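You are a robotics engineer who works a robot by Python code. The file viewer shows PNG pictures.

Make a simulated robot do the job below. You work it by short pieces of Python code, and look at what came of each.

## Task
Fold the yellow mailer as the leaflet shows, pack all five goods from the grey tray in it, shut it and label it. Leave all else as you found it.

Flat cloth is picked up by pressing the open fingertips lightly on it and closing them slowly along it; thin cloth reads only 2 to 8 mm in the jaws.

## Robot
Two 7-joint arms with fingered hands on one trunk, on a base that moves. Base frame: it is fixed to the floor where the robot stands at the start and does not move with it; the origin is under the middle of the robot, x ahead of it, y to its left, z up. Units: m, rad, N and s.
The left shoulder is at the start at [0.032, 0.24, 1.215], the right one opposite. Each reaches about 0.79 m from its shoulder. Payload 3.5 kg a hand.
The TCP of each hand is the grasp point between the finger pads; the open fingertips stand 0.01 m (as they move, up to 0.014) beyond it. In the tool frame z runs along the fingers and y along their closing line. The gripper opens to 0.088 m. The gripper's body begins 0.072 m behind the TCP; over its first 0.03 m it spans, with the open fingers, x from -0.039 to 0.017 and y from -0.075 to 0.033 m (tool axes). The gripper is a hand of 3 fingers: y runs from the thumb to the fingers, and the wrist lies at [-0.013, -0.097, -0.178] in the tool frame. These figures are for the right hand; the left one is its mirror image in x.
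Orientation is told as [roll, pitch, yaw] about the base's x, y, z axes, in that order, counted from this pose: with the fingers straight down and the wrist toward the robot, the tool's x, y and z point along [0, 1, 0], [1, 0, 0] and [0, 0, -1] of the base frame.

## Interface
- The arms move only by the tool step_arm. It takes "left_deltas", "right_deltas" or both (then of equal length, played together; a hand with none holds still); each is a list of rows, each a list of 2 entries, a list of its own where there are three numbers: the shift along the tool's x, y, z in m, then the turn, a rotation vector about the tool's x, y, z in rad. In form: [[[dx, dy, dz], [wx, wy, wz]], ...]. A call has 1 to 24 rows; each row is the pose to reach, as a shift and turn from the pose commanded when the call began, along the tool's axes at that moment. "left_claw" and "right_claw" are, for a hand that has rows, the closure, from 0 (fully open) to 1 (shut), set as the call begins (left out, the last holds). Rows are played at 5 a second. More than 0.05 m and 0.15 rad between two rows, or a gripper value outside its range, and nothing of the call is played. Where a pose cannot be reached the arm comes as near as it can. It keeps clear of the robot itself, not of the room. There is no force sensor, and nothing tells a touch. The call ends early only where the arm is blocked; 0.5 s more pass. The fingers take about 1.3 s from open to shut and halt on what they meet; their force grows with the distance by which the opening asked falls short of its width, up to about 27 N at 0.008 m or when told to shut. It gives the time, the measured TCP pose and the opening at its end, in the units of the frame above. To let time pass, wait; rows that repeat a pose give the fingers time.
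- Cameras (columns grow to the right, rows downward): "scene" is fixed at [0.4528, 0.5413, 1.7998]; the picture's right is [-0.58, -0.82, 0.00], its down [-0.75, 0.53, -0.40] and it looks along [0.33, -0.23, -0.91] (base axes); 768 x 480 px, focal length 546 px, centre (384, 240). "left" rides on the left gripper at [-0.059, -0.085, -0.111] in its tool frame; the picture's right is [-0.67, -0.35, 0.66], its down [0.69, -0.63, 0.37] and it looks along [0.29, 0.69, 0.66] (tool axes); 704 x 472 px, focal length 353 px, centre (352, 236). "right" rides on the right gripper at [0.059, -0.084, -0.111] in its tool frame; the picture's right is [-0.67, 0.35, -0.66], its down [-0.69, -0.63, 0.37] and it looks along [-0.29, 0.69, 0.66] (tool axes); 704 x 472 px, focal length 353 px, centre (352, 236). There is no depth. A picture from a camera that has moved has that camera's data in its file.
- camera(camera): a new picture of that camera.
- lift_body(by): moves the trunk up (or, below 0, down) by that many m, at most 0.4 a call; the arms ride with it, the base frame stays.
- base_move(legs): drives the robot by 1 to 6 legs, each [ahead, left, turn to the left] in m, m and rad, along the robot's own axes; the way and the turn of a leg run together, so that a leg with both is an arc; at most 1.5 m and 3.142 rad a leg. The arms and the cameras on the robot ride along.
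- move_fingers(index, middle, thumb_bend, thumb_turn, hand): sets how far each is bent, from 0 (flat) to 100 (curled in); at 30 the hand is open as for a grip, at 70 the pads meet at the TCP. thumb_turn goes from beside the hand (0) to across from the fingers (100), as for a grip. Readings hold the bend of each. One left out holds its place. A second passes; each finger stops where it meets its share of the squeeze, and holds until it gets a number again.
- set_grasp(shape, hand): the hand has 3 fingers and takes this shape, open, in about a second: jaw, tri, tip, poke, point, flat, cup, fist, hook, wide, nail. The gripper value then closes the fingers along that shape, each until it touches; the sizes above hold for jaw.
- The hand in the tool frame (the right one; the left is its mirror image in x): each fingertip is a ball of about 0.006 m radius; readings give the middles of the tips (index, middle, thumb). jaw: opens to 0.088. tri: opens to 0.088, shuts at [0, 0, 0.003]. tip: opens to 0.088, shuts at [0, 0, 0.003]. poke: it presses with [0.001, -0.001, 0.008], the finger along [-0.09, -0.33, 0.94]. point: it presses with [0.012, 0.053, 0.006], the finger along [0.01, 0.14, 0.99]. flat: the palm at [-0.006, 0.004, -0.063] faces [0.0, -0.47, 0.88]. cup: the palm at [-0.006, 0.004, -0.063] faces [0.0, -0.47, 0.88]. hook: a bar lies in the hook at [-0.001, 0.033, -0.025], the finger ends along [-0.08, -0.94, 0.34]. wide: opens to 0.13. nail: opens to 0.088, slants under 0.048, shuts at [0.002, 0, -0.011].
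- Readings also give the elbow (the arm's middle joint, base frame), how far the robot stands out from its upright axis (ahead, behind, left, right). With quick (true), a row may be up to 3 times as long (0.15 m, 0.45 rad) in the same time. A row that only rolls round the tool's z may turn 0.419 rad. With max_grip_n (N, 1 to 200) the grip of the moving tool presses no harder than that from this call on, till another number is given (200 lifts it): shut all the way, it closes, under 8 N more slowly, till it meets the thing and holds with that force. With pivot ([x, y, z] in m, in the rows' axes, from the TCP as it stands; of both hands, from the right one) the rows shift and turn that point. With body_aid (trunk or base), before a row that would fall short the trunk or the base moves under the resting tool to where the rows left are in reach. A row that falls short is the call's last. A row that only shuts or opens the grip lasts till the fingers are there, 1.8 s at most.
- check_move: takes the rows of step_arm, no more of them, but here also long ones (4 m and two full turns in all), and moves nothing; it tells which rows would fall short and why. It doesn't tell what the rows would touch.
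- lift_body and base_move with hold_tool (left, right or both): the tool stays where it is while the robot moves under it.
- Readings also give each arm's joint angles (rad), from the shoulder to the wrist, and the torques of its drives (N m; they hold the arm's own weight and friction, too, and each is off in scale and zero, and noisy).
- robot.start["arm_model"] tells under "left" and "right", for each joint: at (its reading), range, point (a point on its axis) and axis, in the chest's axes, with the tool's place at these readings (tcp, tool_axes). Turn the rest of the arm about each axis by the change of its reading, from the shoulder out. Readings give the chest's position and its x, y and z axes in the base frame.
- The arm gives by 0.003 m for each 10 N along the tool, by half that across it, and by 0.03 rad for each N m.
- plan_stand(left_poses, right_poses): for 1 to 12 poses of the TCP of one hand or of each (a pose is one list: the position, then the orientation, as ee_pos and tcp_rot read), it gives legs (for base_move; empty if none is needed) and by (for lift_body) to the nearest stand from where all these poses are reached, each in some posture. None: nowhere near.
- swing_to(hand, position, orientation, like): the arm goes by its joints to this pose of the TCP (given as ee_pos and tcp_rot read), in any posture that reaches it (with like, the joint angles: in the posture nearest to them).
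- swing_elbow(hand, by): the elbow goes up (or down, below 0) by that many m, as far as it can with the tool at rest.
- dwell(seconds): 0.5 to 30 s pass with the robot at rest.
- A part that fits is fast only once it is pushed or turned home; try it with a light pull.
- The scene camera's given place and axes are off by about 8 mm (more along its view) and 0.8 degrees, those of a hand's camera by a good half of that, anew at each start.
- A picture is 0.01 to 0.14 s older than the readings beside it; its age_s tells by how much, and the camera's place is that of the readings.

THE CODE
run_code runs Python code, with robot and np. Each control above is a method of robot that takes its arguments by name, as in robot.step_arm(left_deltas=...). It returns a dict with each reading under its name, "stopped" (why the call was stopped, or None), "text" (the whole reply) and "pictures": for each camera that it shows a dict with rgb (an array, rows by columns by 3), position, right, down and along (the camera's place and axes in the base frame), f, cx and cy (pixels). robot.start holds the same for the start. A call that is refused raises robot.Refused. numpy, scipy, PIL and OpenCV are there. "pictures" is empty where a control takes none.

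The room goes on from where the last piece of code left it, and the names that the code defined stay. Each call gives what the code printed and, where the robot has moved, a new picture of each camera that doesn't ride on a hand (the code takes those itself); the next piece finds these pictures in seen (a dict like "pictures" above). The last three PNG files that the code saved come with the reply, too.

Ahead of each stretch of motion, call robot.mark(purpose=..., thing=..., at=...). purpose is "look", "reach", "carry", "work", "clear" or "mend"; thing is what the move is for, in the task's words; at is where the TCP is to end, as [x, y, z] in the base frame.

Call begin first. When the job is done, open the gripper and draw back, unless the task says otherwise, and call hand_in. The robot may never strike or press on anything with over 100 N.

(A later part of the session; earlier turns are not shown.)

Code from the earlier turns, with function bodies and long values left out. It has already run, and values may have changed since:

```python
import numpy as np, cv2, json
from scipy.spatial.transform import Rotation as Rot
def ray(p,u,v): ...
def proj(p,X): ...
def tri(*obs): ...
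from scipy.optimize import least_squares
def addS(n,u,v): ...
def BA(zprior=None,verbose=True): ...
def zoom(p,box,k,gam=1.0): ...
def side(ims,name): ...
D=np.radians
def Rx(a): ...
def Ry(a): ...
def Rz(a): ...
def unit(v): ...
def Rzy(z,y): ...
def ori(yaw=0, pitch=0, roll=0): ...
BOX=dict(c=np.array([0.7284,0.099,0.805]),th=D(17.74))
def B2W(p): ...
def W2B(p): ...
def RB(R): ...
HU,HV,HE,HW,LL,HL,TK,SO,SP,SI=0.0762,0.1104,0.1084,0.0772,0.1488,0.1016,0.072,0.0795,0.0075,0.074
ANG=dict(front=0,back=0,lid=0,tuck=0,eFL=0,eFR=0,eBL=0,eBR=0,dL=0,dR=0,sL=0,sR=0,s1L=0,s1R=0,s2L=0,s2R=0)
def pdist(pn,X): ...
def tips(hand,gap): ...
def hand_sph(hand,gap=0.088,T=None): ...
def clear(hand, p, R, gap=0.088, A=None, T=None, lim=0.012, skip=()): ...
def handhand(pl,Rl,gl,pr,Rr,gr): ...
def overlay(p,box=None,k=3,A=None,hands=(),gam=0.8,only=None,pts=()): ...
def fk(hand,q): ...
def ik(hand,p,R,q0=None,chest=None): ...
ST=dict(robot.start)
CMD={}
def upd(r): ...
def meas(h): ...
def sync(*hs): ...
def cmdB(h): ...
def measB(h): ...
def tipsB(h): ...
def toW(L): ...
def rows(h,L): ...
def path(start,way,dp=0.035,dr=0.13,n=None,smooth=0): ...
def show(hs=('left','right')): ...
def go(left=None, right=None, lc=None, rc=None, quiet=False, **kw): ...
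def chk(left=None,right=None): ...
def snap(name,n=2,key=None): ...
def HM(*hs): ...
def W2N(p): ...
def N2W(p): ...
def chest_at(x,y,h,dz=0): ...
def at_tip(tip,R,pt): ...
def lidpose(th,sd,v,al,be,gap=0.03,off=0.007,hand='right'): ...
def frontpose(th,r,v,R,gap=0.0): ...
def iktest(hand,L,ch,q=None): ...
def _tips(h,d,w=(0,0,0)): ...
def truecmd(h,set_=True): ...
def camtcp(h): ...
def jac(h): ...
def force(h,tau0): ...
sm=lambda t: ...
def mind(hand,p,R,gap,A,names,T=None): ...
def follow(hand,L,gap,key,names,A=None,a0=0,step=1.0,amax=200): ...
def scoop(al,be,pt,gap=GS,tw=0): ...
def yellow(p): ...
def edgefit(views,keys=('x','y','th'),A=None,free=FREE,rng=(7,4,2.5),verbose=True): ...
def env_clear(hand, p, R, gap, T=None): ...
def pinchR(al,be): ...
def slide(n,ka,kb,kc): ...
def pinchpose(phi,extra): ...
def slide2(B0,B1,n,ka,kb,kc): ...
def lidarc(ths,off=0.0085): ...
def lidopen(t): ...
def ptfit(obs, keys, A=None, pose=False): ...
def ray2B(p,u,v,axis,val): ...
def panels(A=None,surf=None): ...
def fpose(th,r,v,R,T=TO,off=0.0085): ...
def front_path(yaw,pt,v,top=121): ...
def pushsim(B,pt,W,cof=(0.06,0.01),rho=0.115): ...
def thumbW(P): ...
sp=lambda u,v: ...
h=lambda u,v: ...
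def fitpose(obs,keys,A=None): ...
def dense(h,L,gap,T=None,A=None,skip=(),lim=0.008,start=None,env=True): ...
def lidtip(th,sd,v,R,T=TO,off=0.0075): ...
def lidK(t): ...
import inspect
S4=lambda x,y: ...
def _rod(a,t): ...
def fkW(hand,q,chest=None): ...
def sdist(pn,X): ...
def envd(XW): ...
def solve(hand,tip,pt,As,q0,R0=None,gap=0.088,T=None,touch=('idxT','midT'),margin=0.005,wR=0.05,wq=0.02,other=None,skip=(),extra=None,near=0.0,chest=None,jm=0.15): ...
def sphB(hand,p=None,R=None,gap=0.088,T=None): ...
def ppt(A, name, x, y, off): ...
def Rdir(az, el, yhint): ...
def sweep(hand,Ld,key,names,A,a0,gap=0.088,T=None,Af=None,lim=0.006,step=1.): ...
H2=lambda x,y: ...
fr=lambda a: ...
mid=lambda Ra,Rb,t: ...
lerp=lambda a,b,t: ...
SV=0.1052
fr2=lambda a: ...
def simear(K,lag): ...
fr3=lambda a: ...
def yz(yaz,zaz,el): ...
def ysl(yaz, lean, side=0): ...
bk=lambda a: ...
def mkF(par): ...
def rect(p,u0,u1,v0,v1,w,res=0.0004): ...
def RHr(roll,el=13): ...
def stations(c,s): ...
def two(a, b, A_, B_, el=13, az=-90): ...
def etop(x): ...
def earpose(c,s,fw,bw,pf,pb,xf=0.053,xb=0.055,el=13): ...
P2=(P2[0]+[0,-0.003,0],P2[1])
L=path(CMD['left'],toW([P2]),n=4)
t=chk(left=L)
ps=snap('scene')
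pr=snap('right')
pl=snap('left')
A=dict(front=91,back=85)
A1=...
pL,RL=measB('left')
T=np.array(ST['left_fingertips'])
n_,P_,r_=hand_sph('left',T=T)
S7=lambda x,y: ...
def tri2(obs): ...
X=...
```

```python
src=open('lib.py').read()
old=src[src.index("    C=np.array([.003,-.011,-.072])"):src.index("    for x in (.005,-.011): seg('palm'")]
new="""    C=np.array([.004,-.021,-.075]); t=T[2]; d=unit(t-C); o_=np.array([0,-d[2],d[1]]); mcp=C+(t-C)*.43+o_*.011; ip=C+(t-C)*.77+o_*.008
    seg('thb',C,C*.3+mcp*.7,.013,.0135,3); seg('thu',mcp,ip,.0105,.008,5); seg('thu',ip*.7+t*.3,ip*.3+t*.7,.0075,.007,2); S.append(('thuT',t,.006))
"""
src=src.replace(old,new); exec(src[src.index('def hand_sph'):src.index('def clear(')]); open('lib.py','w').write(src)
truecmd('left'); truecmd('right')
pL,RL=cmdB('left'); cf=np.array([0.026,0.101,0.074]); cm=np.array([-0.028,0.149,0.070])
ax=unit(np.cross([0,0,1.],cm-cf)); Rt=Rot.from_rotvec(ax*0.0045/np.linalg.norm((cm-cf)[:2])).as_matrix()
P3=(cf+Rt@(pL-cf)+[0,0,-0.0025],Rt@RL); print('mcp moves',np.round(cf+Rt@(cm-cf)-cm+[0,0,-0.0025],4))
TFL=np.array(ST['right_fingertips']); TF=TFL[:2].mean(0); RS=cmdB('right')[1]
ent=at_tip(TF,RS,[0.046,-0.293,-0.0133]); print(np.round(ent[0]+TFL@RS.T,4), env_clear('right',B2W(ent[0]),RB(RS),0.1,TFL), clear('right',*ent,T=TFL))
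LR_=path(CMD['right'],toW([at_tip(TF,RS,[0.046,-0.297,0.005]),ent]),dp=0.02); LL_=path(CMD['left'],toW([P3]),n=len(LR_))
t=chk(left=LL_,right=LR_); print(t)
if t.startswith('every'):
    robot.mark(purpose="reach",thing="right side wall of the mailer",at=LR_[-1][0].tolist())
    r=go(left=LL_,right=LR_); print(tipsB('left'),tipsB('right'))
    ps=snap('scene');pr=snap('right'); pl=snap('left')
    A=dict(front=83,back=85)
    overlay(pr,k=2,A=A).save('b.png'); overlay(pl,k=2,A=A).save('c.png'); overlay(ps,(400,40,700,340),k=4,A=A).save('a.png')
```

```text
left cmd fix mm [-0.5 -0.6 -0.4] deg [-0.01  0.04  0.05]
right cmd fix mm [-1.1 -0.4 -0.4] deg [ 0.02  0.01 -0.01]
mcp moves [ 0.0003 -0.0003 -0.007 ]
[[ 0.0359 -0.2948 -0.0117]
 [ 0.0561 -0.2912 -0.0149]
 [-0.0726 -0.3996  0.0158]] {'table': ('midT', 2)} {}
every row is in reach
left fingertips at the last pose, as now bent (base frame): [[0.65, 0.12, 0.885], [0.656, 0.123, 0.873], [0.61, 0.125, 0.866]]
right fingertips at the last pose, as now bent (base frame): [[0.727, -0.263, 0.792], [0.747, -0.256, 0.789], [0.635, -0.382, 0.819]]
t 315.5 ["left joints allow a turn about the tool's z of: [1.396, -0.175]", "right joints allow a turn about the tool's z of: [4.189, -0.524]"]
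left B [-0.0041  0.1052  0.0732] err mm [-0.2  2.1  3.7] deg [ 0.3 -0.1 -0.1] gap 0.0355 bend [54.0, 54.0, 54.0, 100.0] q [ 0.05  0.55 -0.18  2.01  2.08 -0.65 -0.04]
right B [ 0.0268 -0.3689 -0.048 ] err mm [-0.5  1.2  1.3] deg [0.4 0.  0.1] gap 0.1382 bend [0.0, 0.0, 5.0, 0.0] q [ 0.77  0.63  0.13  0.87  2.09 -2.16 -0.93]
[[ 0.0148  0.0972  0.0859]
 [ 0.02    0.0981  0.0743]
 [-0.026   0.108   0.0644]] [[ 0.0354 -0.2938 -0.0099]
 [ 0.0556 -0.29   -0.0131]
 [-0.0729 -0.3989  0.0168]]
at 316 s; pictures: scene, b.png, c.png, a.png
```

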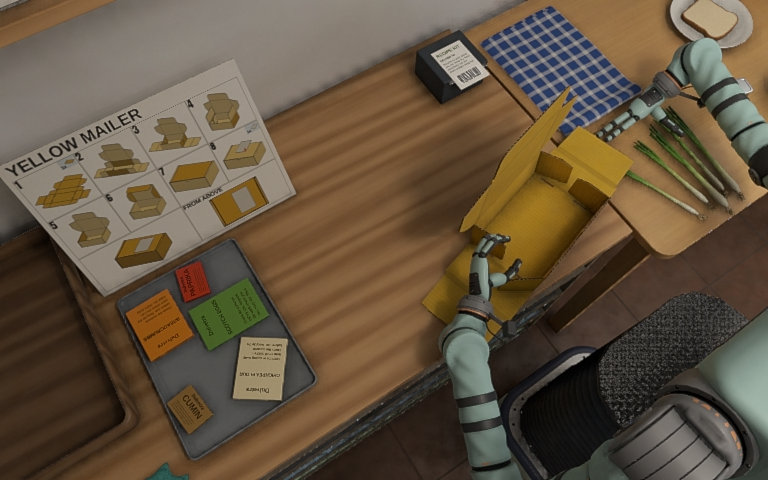

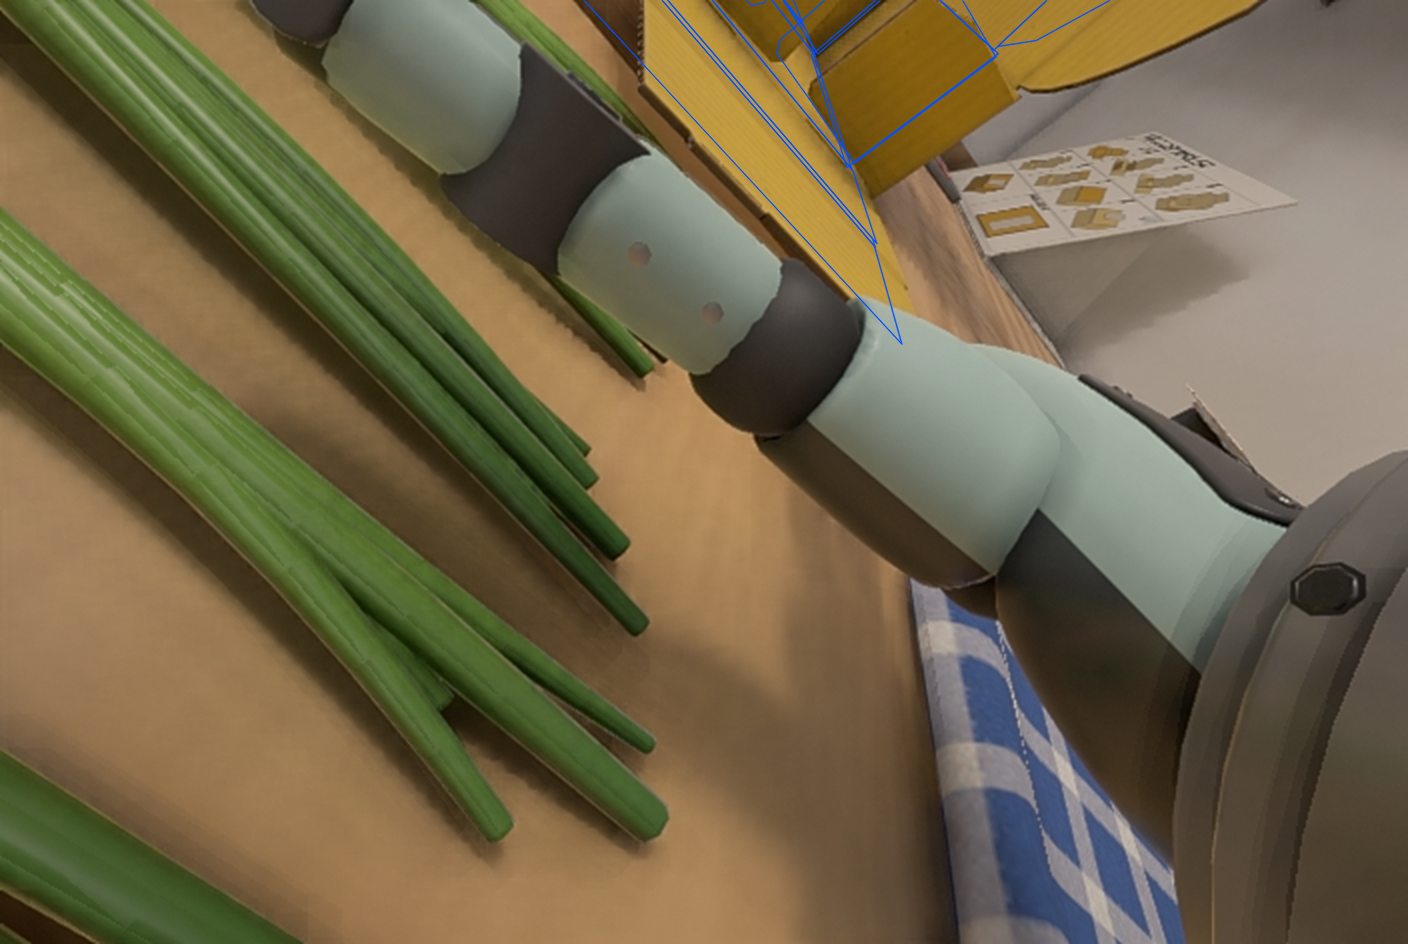

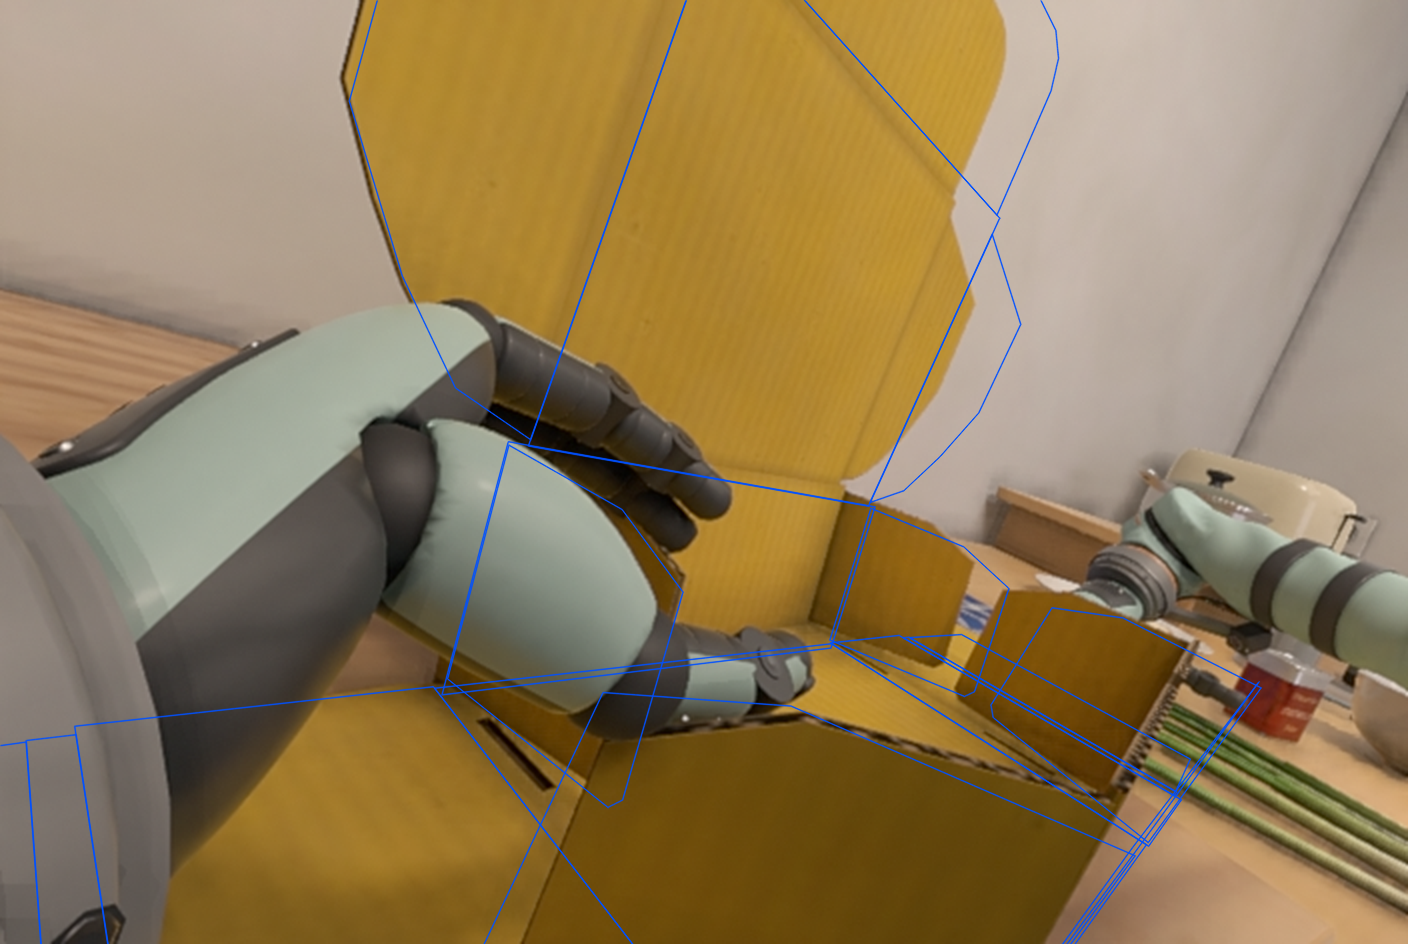

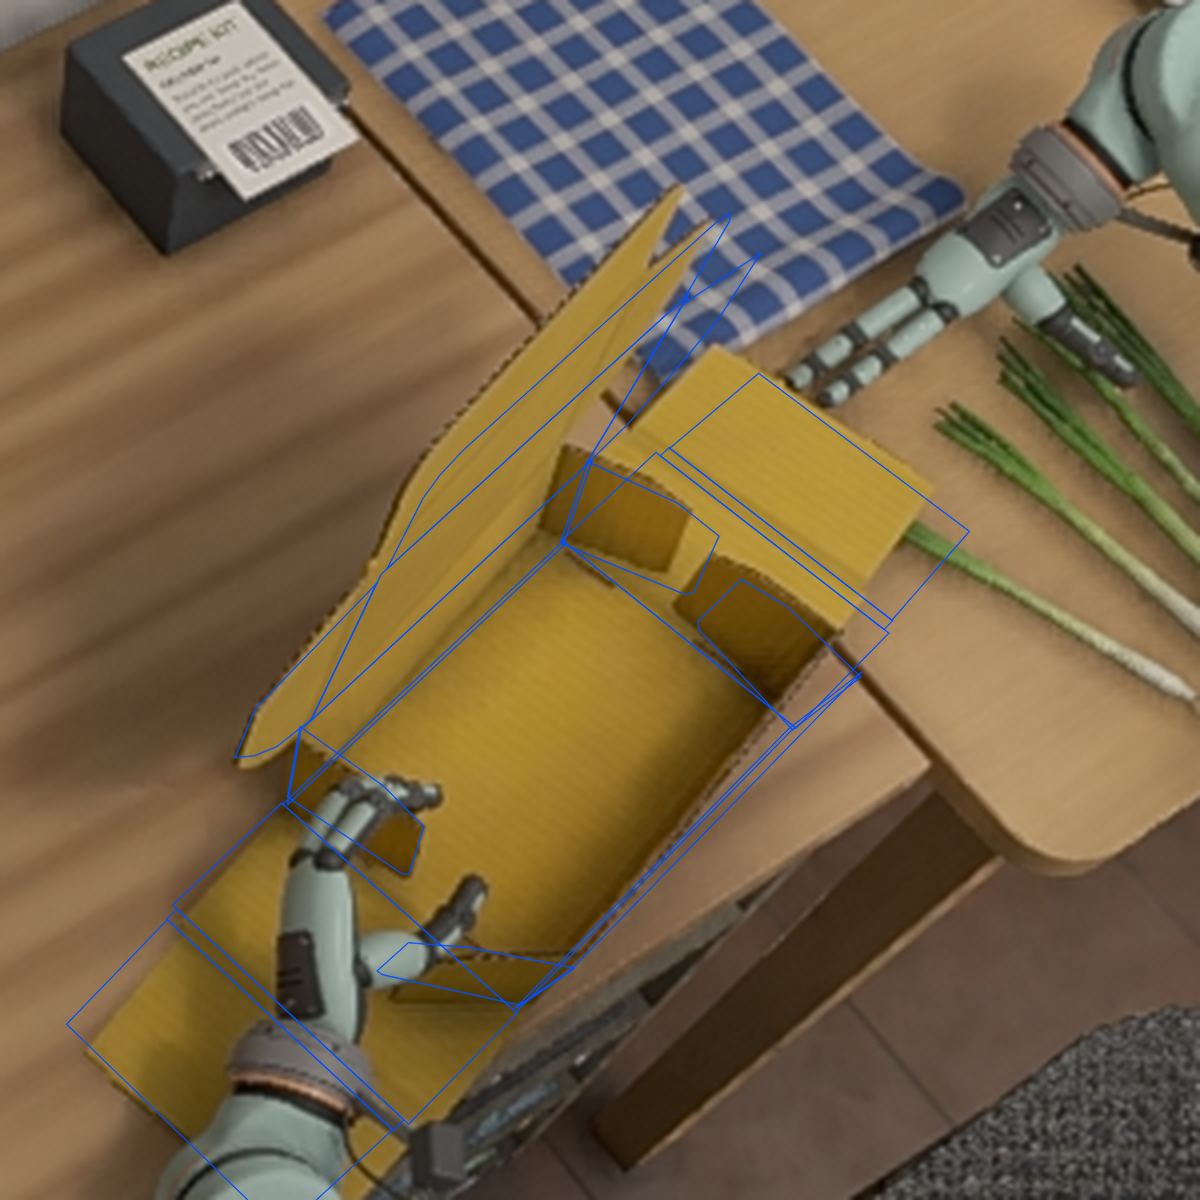

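```python
ps=snap('scene');pr=snap('right'); pl=snap('left')
obs=[(ps,'base',(.026,-SV),S4(613,586)),(ps,'s2R',(SI,.070),S4(715,344)),(ps,'s2R',(SI,-.070),S4(935,491)),(ps,'s2L',(SI,.070),S4(86,1051)),(ps,'sR',(0,.077),S4(541,528)),
(pr,'s2R',(SI,-.070),H2(642,86)),
(pl,'base',(.054,SV),H2(483,721)),(pl,'base',(.026,SV),H2(548,788)),(pl,'base',(-.026,-SV),H2(985,733)),(pl,'back',(0,-HE),H2(812,622)),
(ps,'dR',(.068,.117),S4(712,218)),(pl,'dR',(.068,.117),H2(974,302)),(pl,'dL',(.068,.065),H2(344,78)),(ps,'eFR',(.0725,.060),S4(718,555)),(ps,'eFR',(.0725,.008),S4(673,604)),(pl,'eFR',(.0725,.060),H2(1002,591)),(pl,'eFR',(.0725,.008),H2(958,697)),(ps,'front',(HW,-HE),S4(838,633)),(pl,'front',(HW,-HE),H2(1195,645)),(pl,'eFL',(0,.076),H2(1115,798)),(pl,'eFL',(.048,.072),H2(805,720)),(ps,'eBR',(.0725,.060),S4(690,512)),(pl,'eBR',(.0725,.060),H2(972,565)),(ps,'eBL',(.0725,.060),S4(423,828)),(pl,'eBL',(.0725,.060),H2(683,578))]
fitpose(obs,['back','lid','eFL','eFR','eBL','eBR','front'])
print(tipsB('left'),tipsB('right'))
overlay(pr,k=2).save('b.png'); overlay(pl,k=2).save('c.png'); overlay(ps,(400,40,700,340),k=4).save('a.png')
```

```text
{'back': 82.9, 'lid': 8.3, 'eFL': 49.4, 'eFR': 85.5, 'eBL': 92.8, 'eBR': 77.3, 'front': 87.1, 'du': 7.7, 'dv': -4.4, 'dth': 4.5} res [-1.1 -0.2 -0.1  0.1 -0.3 -1.4  0.2 -2.1 -1.7 -1.6 -1.5 -4.   1.8  3.2  0.2  1.9  0.4  4.3 -3.6  6.1 -0.4  1.3 -0.4  7.1 -0.3  4.9 -3.4 -0.8 -0.4
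 -1.2  0.8  2.1 -2.  -2.3 -0.1 -1.3 -0.4  1.5 -0.1  1.9 -0.2  0.  -0.3 -0.1  0.6  0.8 -0.4 -1.6 -0.5  0.4]
bench frame [0.1154 0.1644 0.0018] 15.552832152452327
[[ 0.0151  0.1007  0.0859]
 [ 0.0203  0.1012  0.0743]
 [-0.0247  0.1146  0.0644]] [[ 0.0049 -0.2907 -0.0099]
 [ 0.0253 -0.2886 -0.0131]
 [-0.1114 -0.387   0.0168]]
at 316 s; pictures: b.png, c.png, a.png
```

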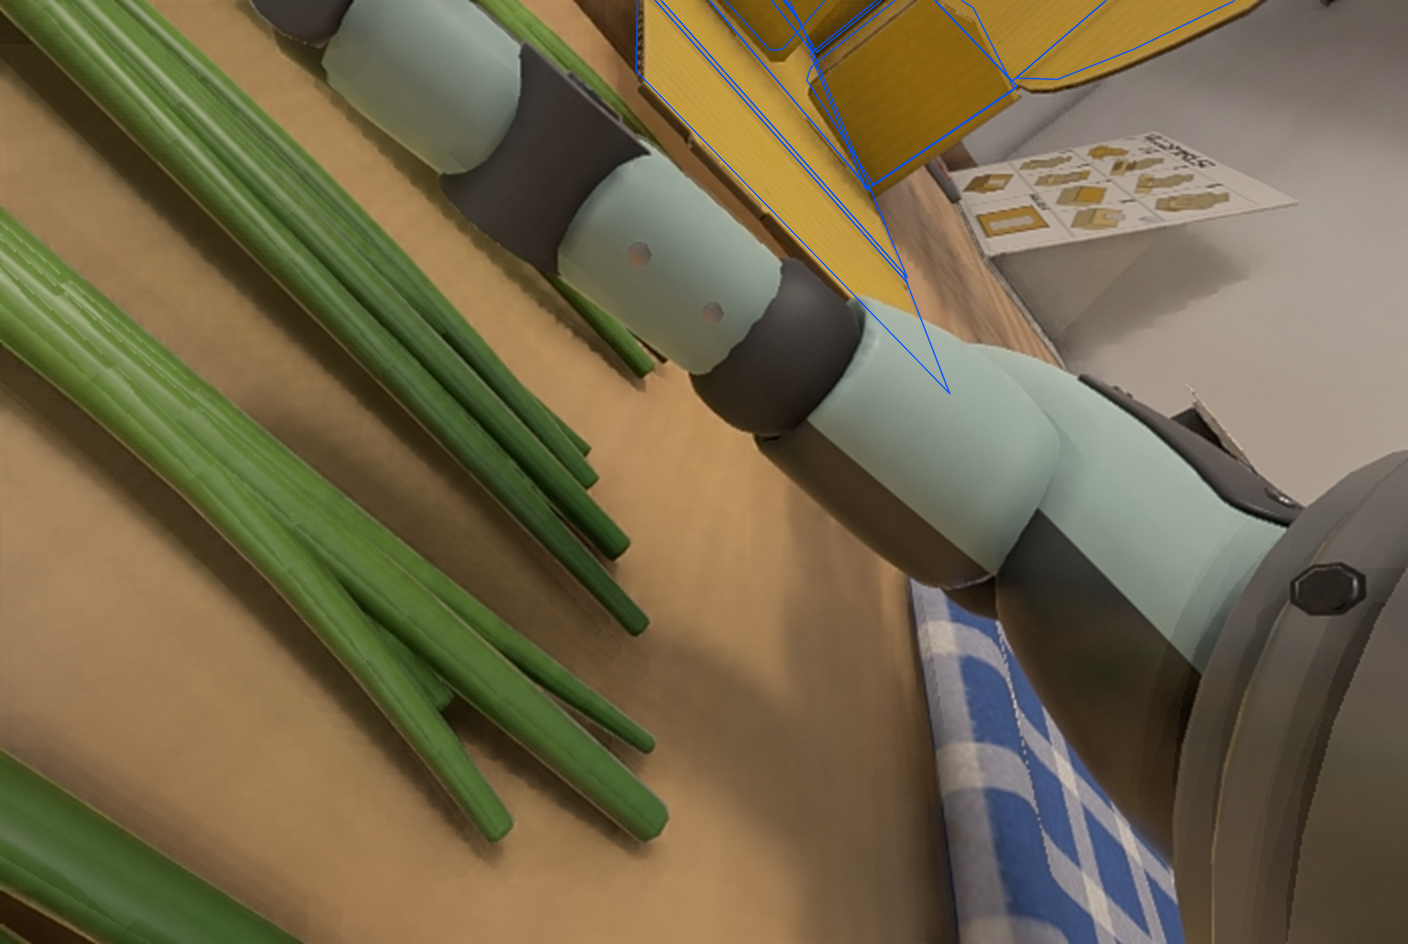

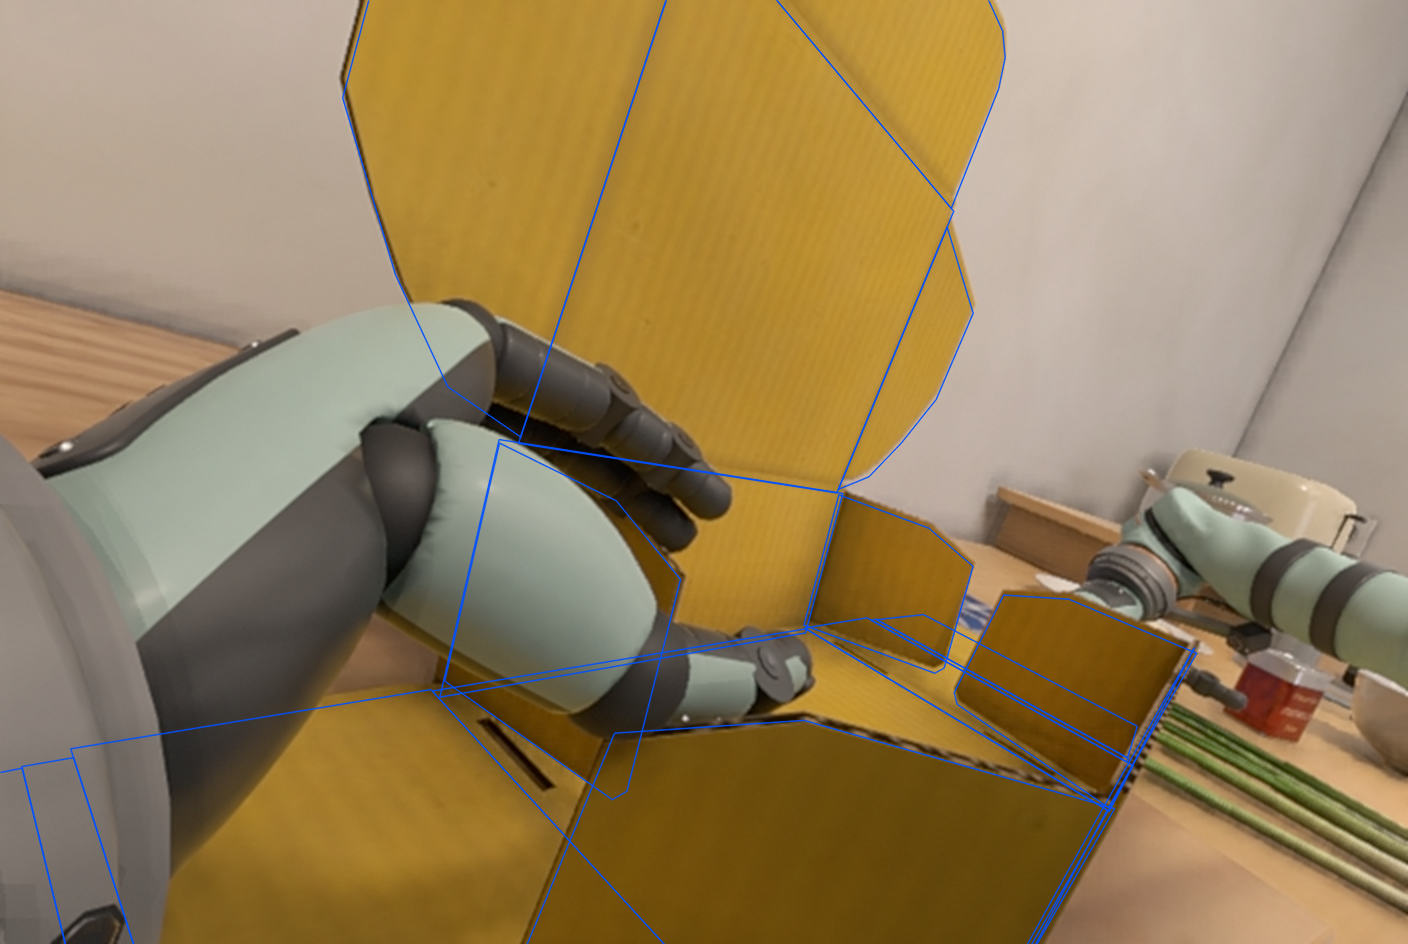

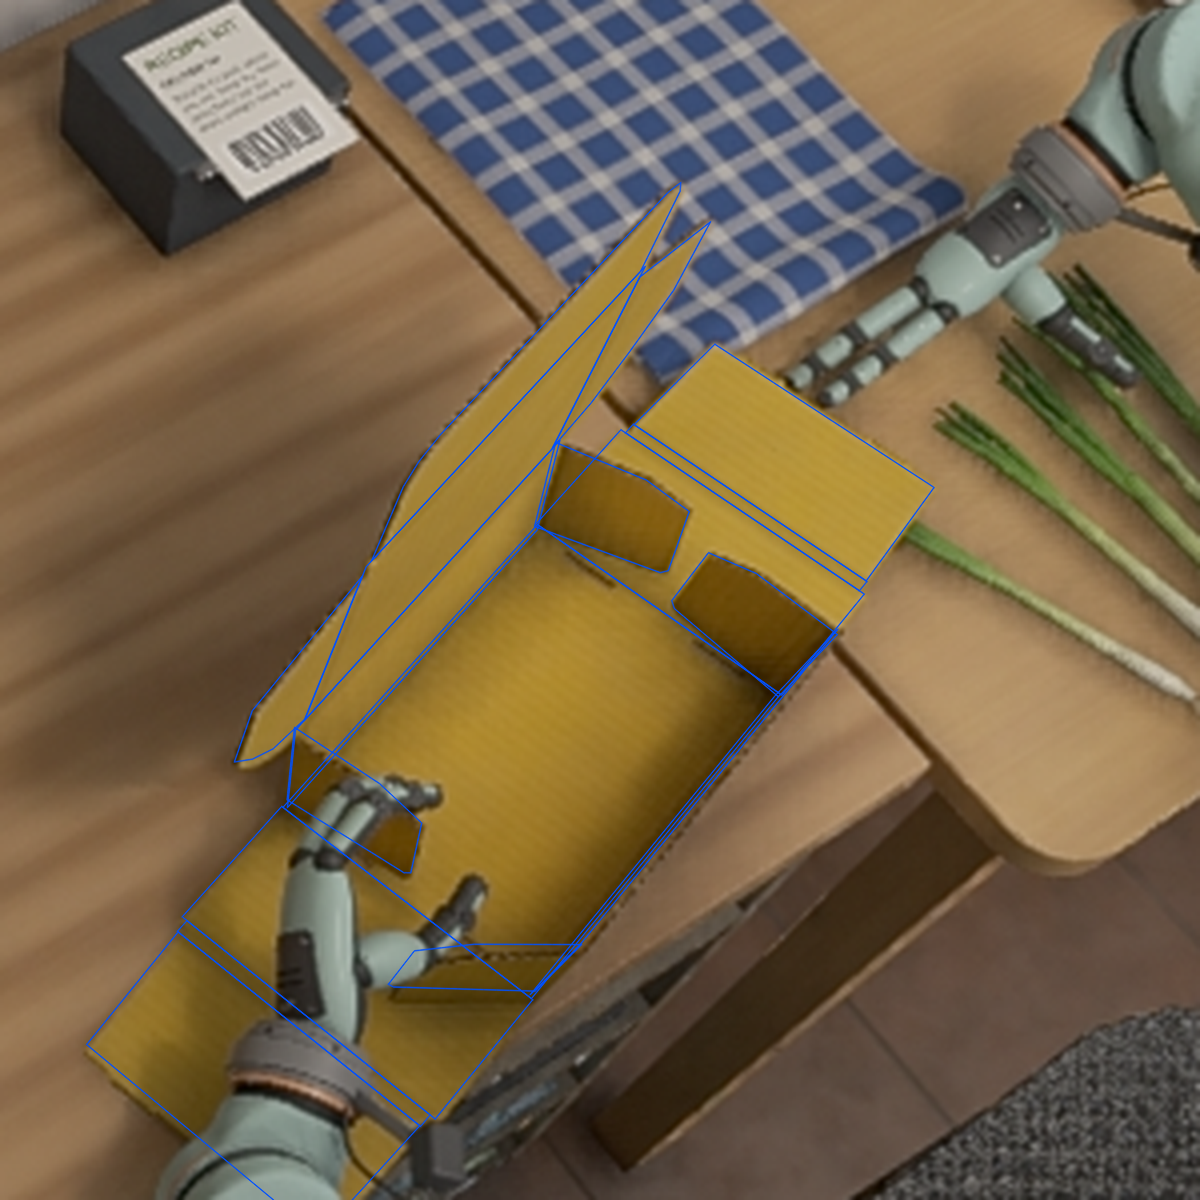

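```python
truecmd('right'); RS=cmdB('right')[1]; TM=TFL[1]
def sidept(phi,r,u,sg=-1,off=0.0072):
    t=D(phi); return np.array([u,sg*(HV+r*np.cos(t)+off*np.sin(t)),-0.0012+r*np.sin(t)-off*np.cos(t)])
way=[at_tip(TM,RS,[0.024,-0.27,-0.0145]),at_tip(TM,RS,[0.022,-0.253,-0.0135])]+[at_tip(TM,RS,sidept(ph,r,u)) for ph,r,u in ((6,0.140,0.021),(15,0.138,0.020),(25,0.137,0.019),(35,0.136,0.018),(45,0.136,0.017))]
print([env_clear('right',B2W(p),RB(R),0.1,TFL) for p,R in way[:3]])
L=path(CMD['right'],toW(way),dp=0.014); t=chk(right=L); print(len(L),t)
if t.startswith('every'):
    robot.mark(purpose="work",thing="right side wall of the mailer",at=L[-1][0].tolist())
    r=go(right=L); print(tipsB('left'),tipsB('right'))
    ps=snap('scene');pr=snap('right'); pl=snap('left')
    A=dict(sR=45)
    overlay(pr,k=2,A=A).save('b.png'); overlay(pl,k=2,A=A).save('c.png'); overlay(ps,(400,40,700,340),k=4,A=A).save('a.png')
```

```text
right cmd fix mm [-0. -0. -0.] deg [ 0.01 -0.01  0.01]
[{'table': ('midT', 3), 'onion': ('idx', 10)}, {'table': ('midT', 4), 'onion': ('idx', 4)}, {}]
11 every row is in reach
right fingertips at the last pose, as now bent (base frame): [[0.701, -0.189, 0.897], [0.721, -0.182, 0.893], [0.61, -0.307, 0.924]]
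t 318.3 ["right joints allow a turn about the tool's z of: [3.142, -0.873]"]
right B [-0.0176 -0.289   0.0574] err mm [ 0.7 -0.7  1.9] deg [-0.1 -0.1  0. ] gap 0.1381 bend [0.0, 3.0, 4.0, 0.0] q [ 0.68  0.7   0.05  1.47  2.28 -2.15 -0.41]
[[ 0.017   0.0986  0.081 ]
 [ 0.0233  0.1011  0.069 ]
 [-0.024   0.1138  0.0591]] [[-0.0029 -0.2152  0.0931]
 [ 0.014  -0.2143  0.0866]
 [-0.1195 -0.3113  0.1234]]
at 318 s; pictures: scene, b.png, c.png, a.png
```

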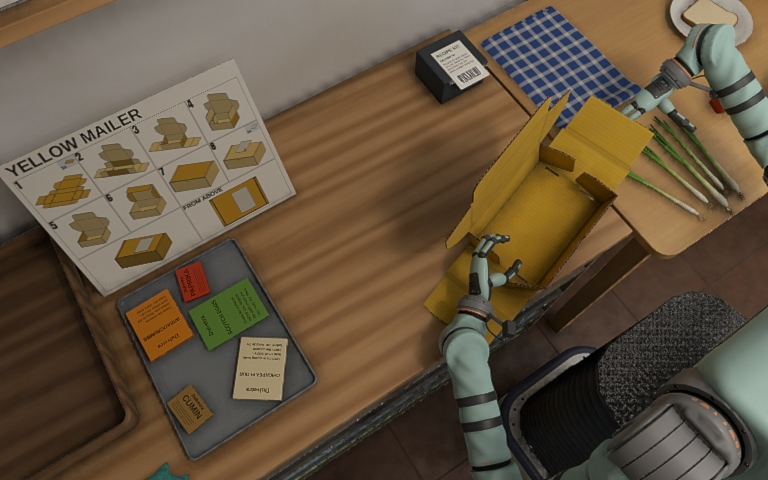

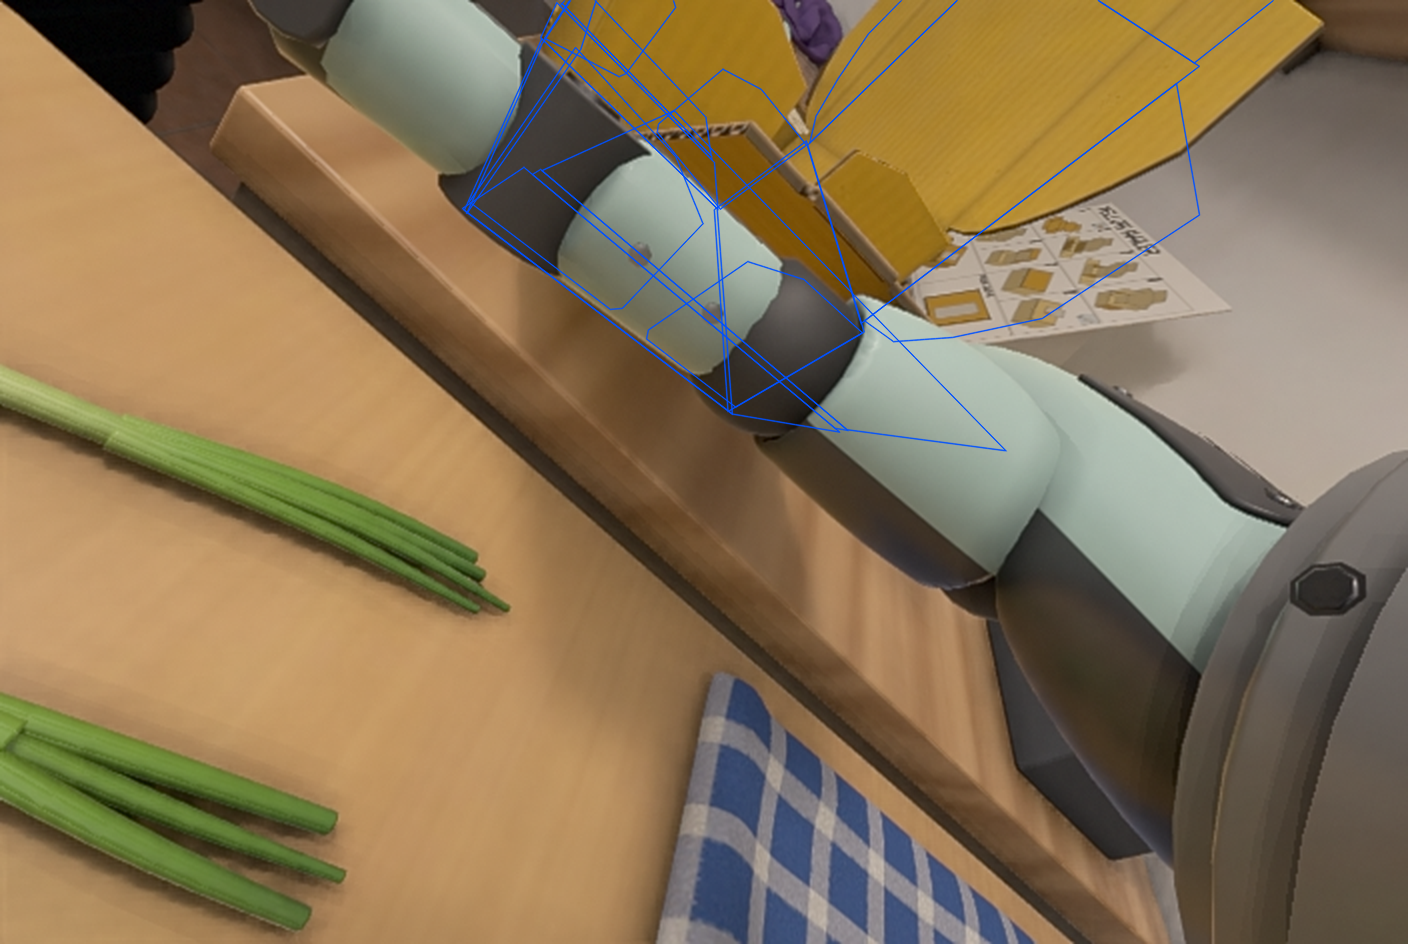

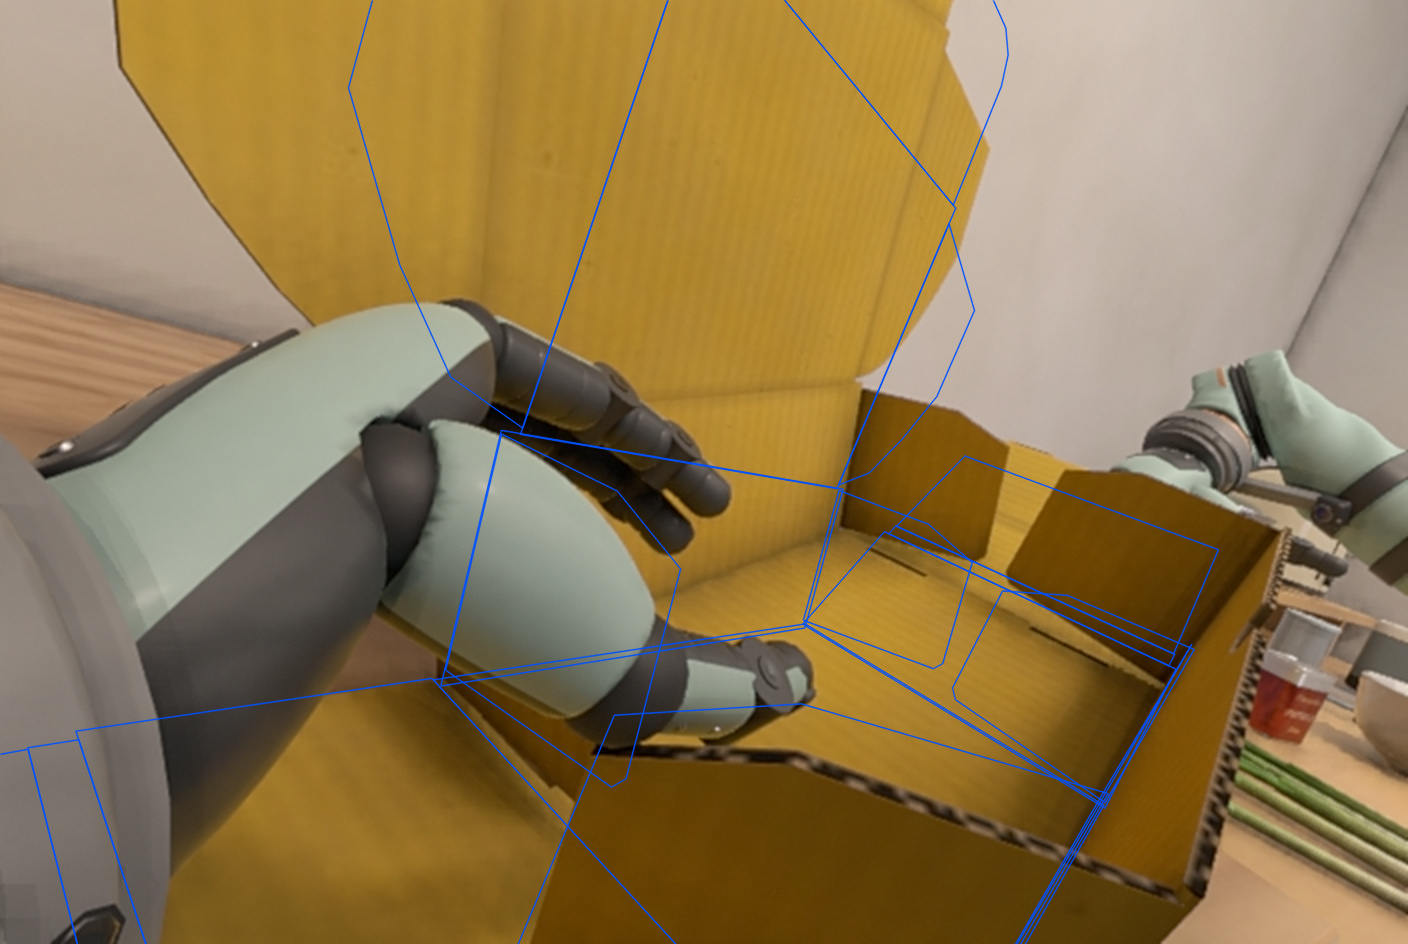

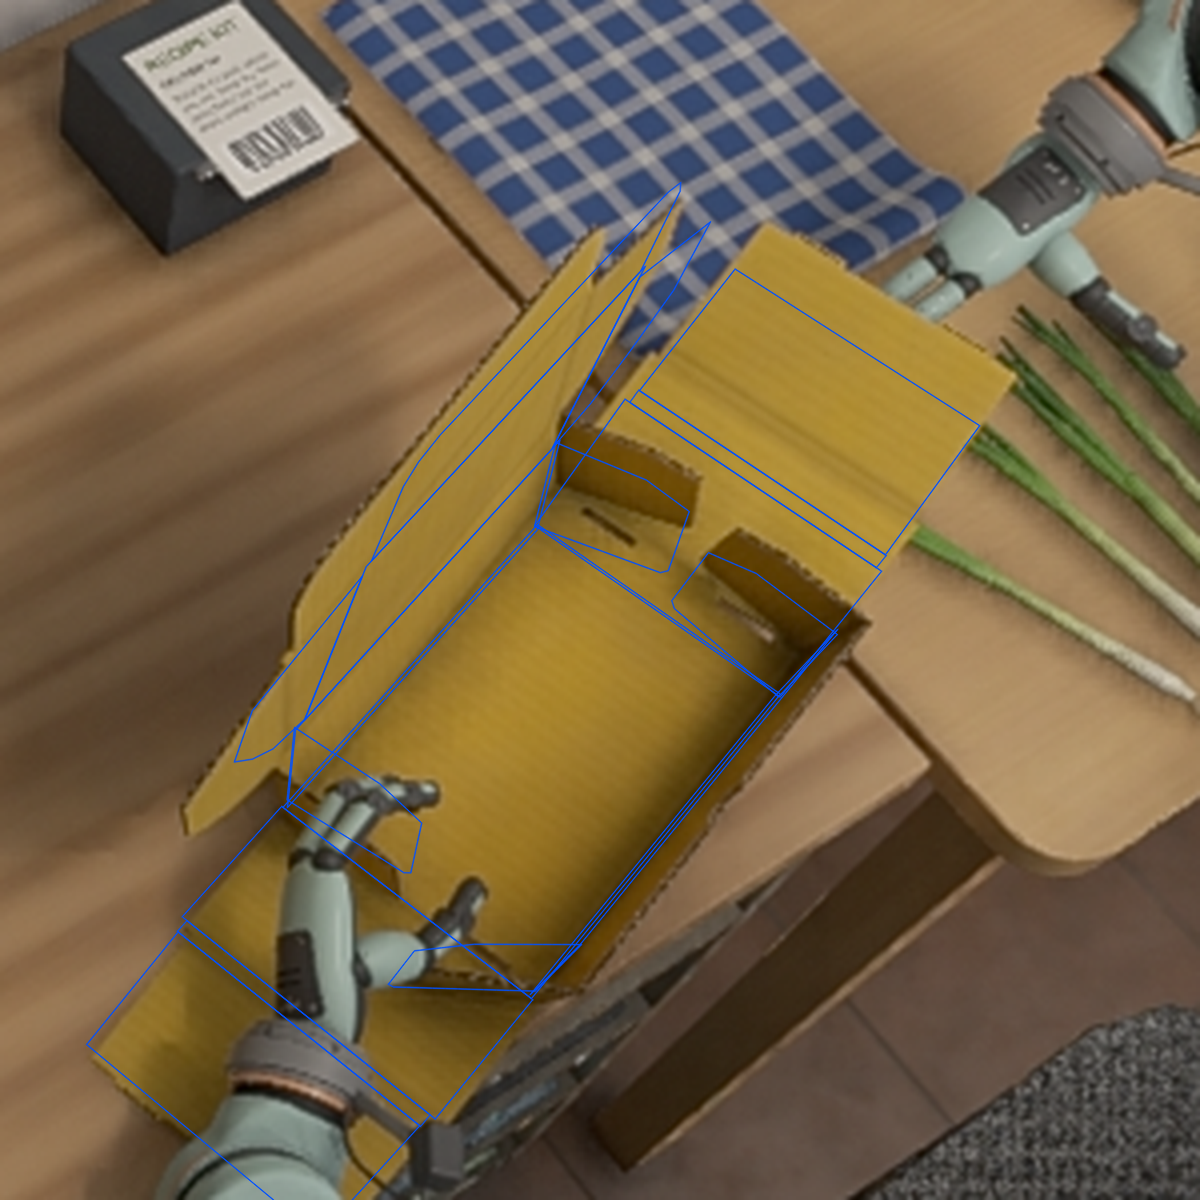

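```python
def tiltT(al,du=0,dv=0,dth=0):
    c=np.array([0,HV,-0.0012]); R=Rx(-D(al))
    return lambda X:((np.asarray(X)-c)@R.T+c)@Rz(D(dth)).T+[du*1e-3,dv*1e-3,0]
def fittilt(obs,keys,al0=15):
    def f(x):
        a=dict(ANG,**dict(zip(keys,x))); PN=panels(a); Tt=tiltT(*x[-4:]); T0=tiltT(0,*x[-3:]); r=[]
        for vw,pn,xy,uv in obs:
            q=PN[pn]; X=q['o']+q['d']*xy[0]+q['e']*xy[1]; W=B2W((T0 if pn in('sL','s1L','s2L') else Tt)(X))
            r+=list((proj(vw,W)-uv)*np.linalg.norm(W-vw['position'])/vw['f']*1000/(1.5 if vw['name']=='scene' else 1))
        return np.r_[r,(x[:len(keys)]-[ANG[k] for k in keys])*0.02,x[len(keys):]*0.02]
    r=least_squares(f,[ANG[k] for k in keys]+[al0,0,0,0],loss='soft_l1'); print(dict(zip(list(keys)+['tilt','du','dv','dth'],np.round(r.x,1).tolist())),np.round(r.fun[:2*len(obs)],1)); return r.x
obs=[(ps,'base',(.054,-SV),S4(584,511)),(ps,'base',(.026,-SV),S4(635,544)),(ps,'base',(-.054,-SV),S4(773,638)),(ps,'s2R',(SI,.070),S4(767,224)),(ps,'s2R',(SI,-.070),S4(1017,378)),(ps,'s2L',(SI,.070),S4(94,1060)),(ps,'sR',(SO,.077),S4(648,352)),(ps,'sR',(SO,-.077),S4(918,523)),
(pl,'base',(.054,-SV),H2(872,550)),(pl,'base',(.026,-SV),H2(926,574)),(pl,'base',(-.026,-SV),H2(1031,628)),(pl,'base',(-.054,-SV),H2(1108,665)),(pl,'back',(0,-HE),H2(841,527)),(pl,'back',(HW,-HE),H2(862,388)),(pl,'s2R',(SI,.054),H2(1012,442)),
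(pl,'dR',(.068,.117),H2(989,149)),(pl,'dL',(.068,.065),H2(120,65)),(ps,'front',(HW,-HE),S4(870,622)),(pl,'front',(HW,-HE),H2(1288,530)),(pl,'eFL',(0,.076),H2(1180,893)),(pl,'eFL',(.048,.072),H2(798,760)),(pl,'eFL',(.0725,.060),H2(594,750)),(pl,'eBR',(.0725,.060),H2(1006,445)),(pl,'eFR',(.0725,.060),H2(1063,470)),(pl,'eFR',(.0725,.008),H2(1007,573)),(ps,'eBR',(.0725,.060),S4(700,478))]
xt=fittilt(obs,['back','lid','eFL','eFR','eBR','front','sR','s1R'])
```

```text
{'back': 82.2, 'lid': 8.1, 'eFL': 62.1, 'eFR': 87.0, 'eBR': 76.1, 'front': 81.7, 'sR': 5.5, 's1R': 16.1, 'tilt': 14.7, 'du': -2.8, 'dv': -0.5, 'dth': 0.6} [ 1.8  0.2  0.2 -0.3 -0.5 -1.   0.8 -0.4  0.7 -0.2  0.4 -2.5  2.6  1.   0.7  1.3  0.   0.1 -1.2  0.8  1.6  1.  -2.1 -0.3 -0.7  3.7 -0.8 -1.6 -1.8
 -0.1  0.   0.4 -1.2  8.  -0.4  0.2 -1.1 -0.6 -0.1  2.6 -0.8  0.6  1.4  0.   1.7  0.1  0.4  0.  -1.  -0.7  0.5  0.4]
at 318 s; pictures: none, as the robot has not moved
```

```python
BOX.update(c=B2W([xt[-3]*1e-3,xt[-2]*1e-3,0]),th=BOX['th']+D(xt[-1])); ANG.update(back=80,lid=8,eFL=62,eFR=87,eBR=76,eBL=92,front=76)
truecmd('left'); TLc=np.array(ST['left_fingertips']); print(TLc)
def untilt(p,R,al): c=np.array([0,HV,-0.0012]); Ri=Rx(D(al)); return Ri@(p-c)+c,Ri@R
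RP=Rdir(-106,64,[0.92,-0.38,-0.05]); print(np.round(RP,2), np.round(TLc@RP.T,4))
s0=cmdB('left'); tm=TLc[1]
wl=[(s0[0]+[0,0.002,0.022],s0[1]),at_tip(tm,mid(s0[1],RP,0.3),[0.024,0.075,0.108]),at_tip(tm,mid(s0[1],RP,0.8),[0.024,0.02,0.085]),at_tip(tm,RP,[0.024,0.0,0.045]),at_tip(tm,RP,[0.024,-0.002,0.02]),at_tip(tm,RP,[0.024,-0.004,-0.002])]
for p,R in path(s0,wl,dp=0.012,dr=0.1):
    tw=(p+TLc@R.T); al=min(14.7,max(0,np.degrees(np.arctan2(tw[:,2].min()-0.006,HV-tw[1,1])))) if tw[1,1]<0.05 else 14.7
    print(np.round(tw[1],3),round(al,1),clear('left',*untilt(p,R,al),T=TLc,lim=0.012))
LL_=path(CMD['left'],toW(wl[:4]),dp=0.028,dr=0.13); LL_+=path(LL_[-1],toW(wl[4:]),dp=0.009); print(len(LL_),chk(left=LL_))
```

```text
left cmd fix mm [-0.1  0.2  0.1] deg [-0.03  0.02 -0.03]
[[-0.0049  0.024   0.0035]
 [ 0.0089  0.0246  0.0024]
 [ 0.0003 -0.0246  0.0021]]
[[ 0.32  0.94 -0.12]
 [ 0.84 -0.34 -0.42]
 [-0.44  0.03 -0.9 ]] [[ 0.0205 -0.0138 -0.0002]
 [ 0.0257 -0.002  -0.0052]
 [-0.0232  0.0078 -0.0029]]
[0.025 0.102 0.082] 14.7 {'eFL': ('thu', 8), 'eBL': ('mid', 6)}
[0.025 0.101 0.092] 14.7 {}
[0.025 0.092 0.098] 14.7 {}
[0.024 0.083 0.103] 14.7 {}
[0.024 0.073 0.107] 14.7 {}
[0.024 0.063 0.103] 14.7 {}
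[0.024 0.052 0.098] 14.7 {}
[0.024 0.042 0.094] 14.7 {}
[0.024 0.031 0.09 ] 14.7 {}
[0.024 0.021 0.085] 14.7 {}
[0.024 0.015 0.076] 14.7 {}
[0.024 0.01  0.065] 14.7 {}
[0.024 0.005 0.055] 14.7 {}
[ 0.024 -0.     0.045] 14.7 {'base': ('midT', 9)}
[ 0.024 -0.001  0.033] 13.6 {'base': ('midT', 0)}
[ 0.024 -0.002  0.021] 7.7 {'base': ('midT', 0)}
[ 0.024 -0.003  0.01 ] 1.8 {'base': ('midT', 0)}
[ 0.024 -0.004 -0.002] 0 {'base': ('thuT', -6)}
15 every row is in reach
left fingertips at the last pose, as now bent (base frame): [[0.677, 0.009, 0.807], [0.679, 0.021, 0.801], [0.629, 0.019, 0.804]]
at 318 s; pictures: scene
```

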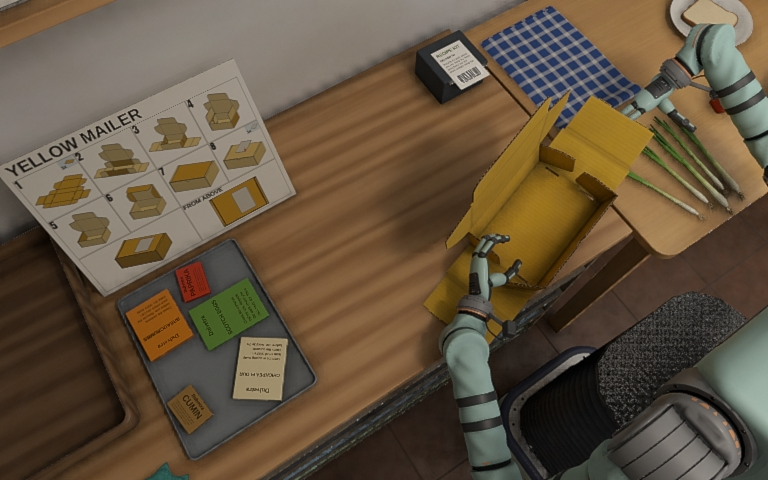

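```python
robot.mark(purpose="mend",thing="base of the mailer",at=LL_[-1][0].tolist())
r=go(left=LL_); print(tipsB('left'),tipsB('right'),ST['left_fingertips'])
ps=snap('scene');pr=snap('right'); pl=snap('left')
A=dict(sR=40,s1R=8,s2R=8)
overlay(pr,k=2,A=A).save('b.png'); overlay(pl,k=2,A=A).save('c.png'); overlay(ps,(400,40,700,340),k=4,A=A).save('a.png')
```

```text
t 322.0 ["left joints allow a turn about the tool's z of: [0.873, -0.873]"]
left B [-0.0006 -0.0009  0.0104] err mm [0.7 1.4 7.2] deg [-0.3 -0.9  0. ] gap 0.0382 bend [54.0, 55.0, 51.0, 100.0] q [ 0.61  0.49 -0.71  2.1   0.76 -1.52  1.6 ]
[[ 0.0199 -0.0147  0.0106]
 [ 0.0237 -0.0026  0.0067]
 [-0.0252  0.0065  0.0085]] [[-0.0045 -0.2129  0.0957]
 [ 0.0175 -0.2061  0.1011]
 [-0.1209 -0.3091  0.1242]] [[-0.0049, 0.024, 0.0035], [0.0082, 0.0232, 0.0014], [-0.0011, -0.0257, 0.0012]]
at 322 s; pictures: scene, b.png, c.png, a.png
```

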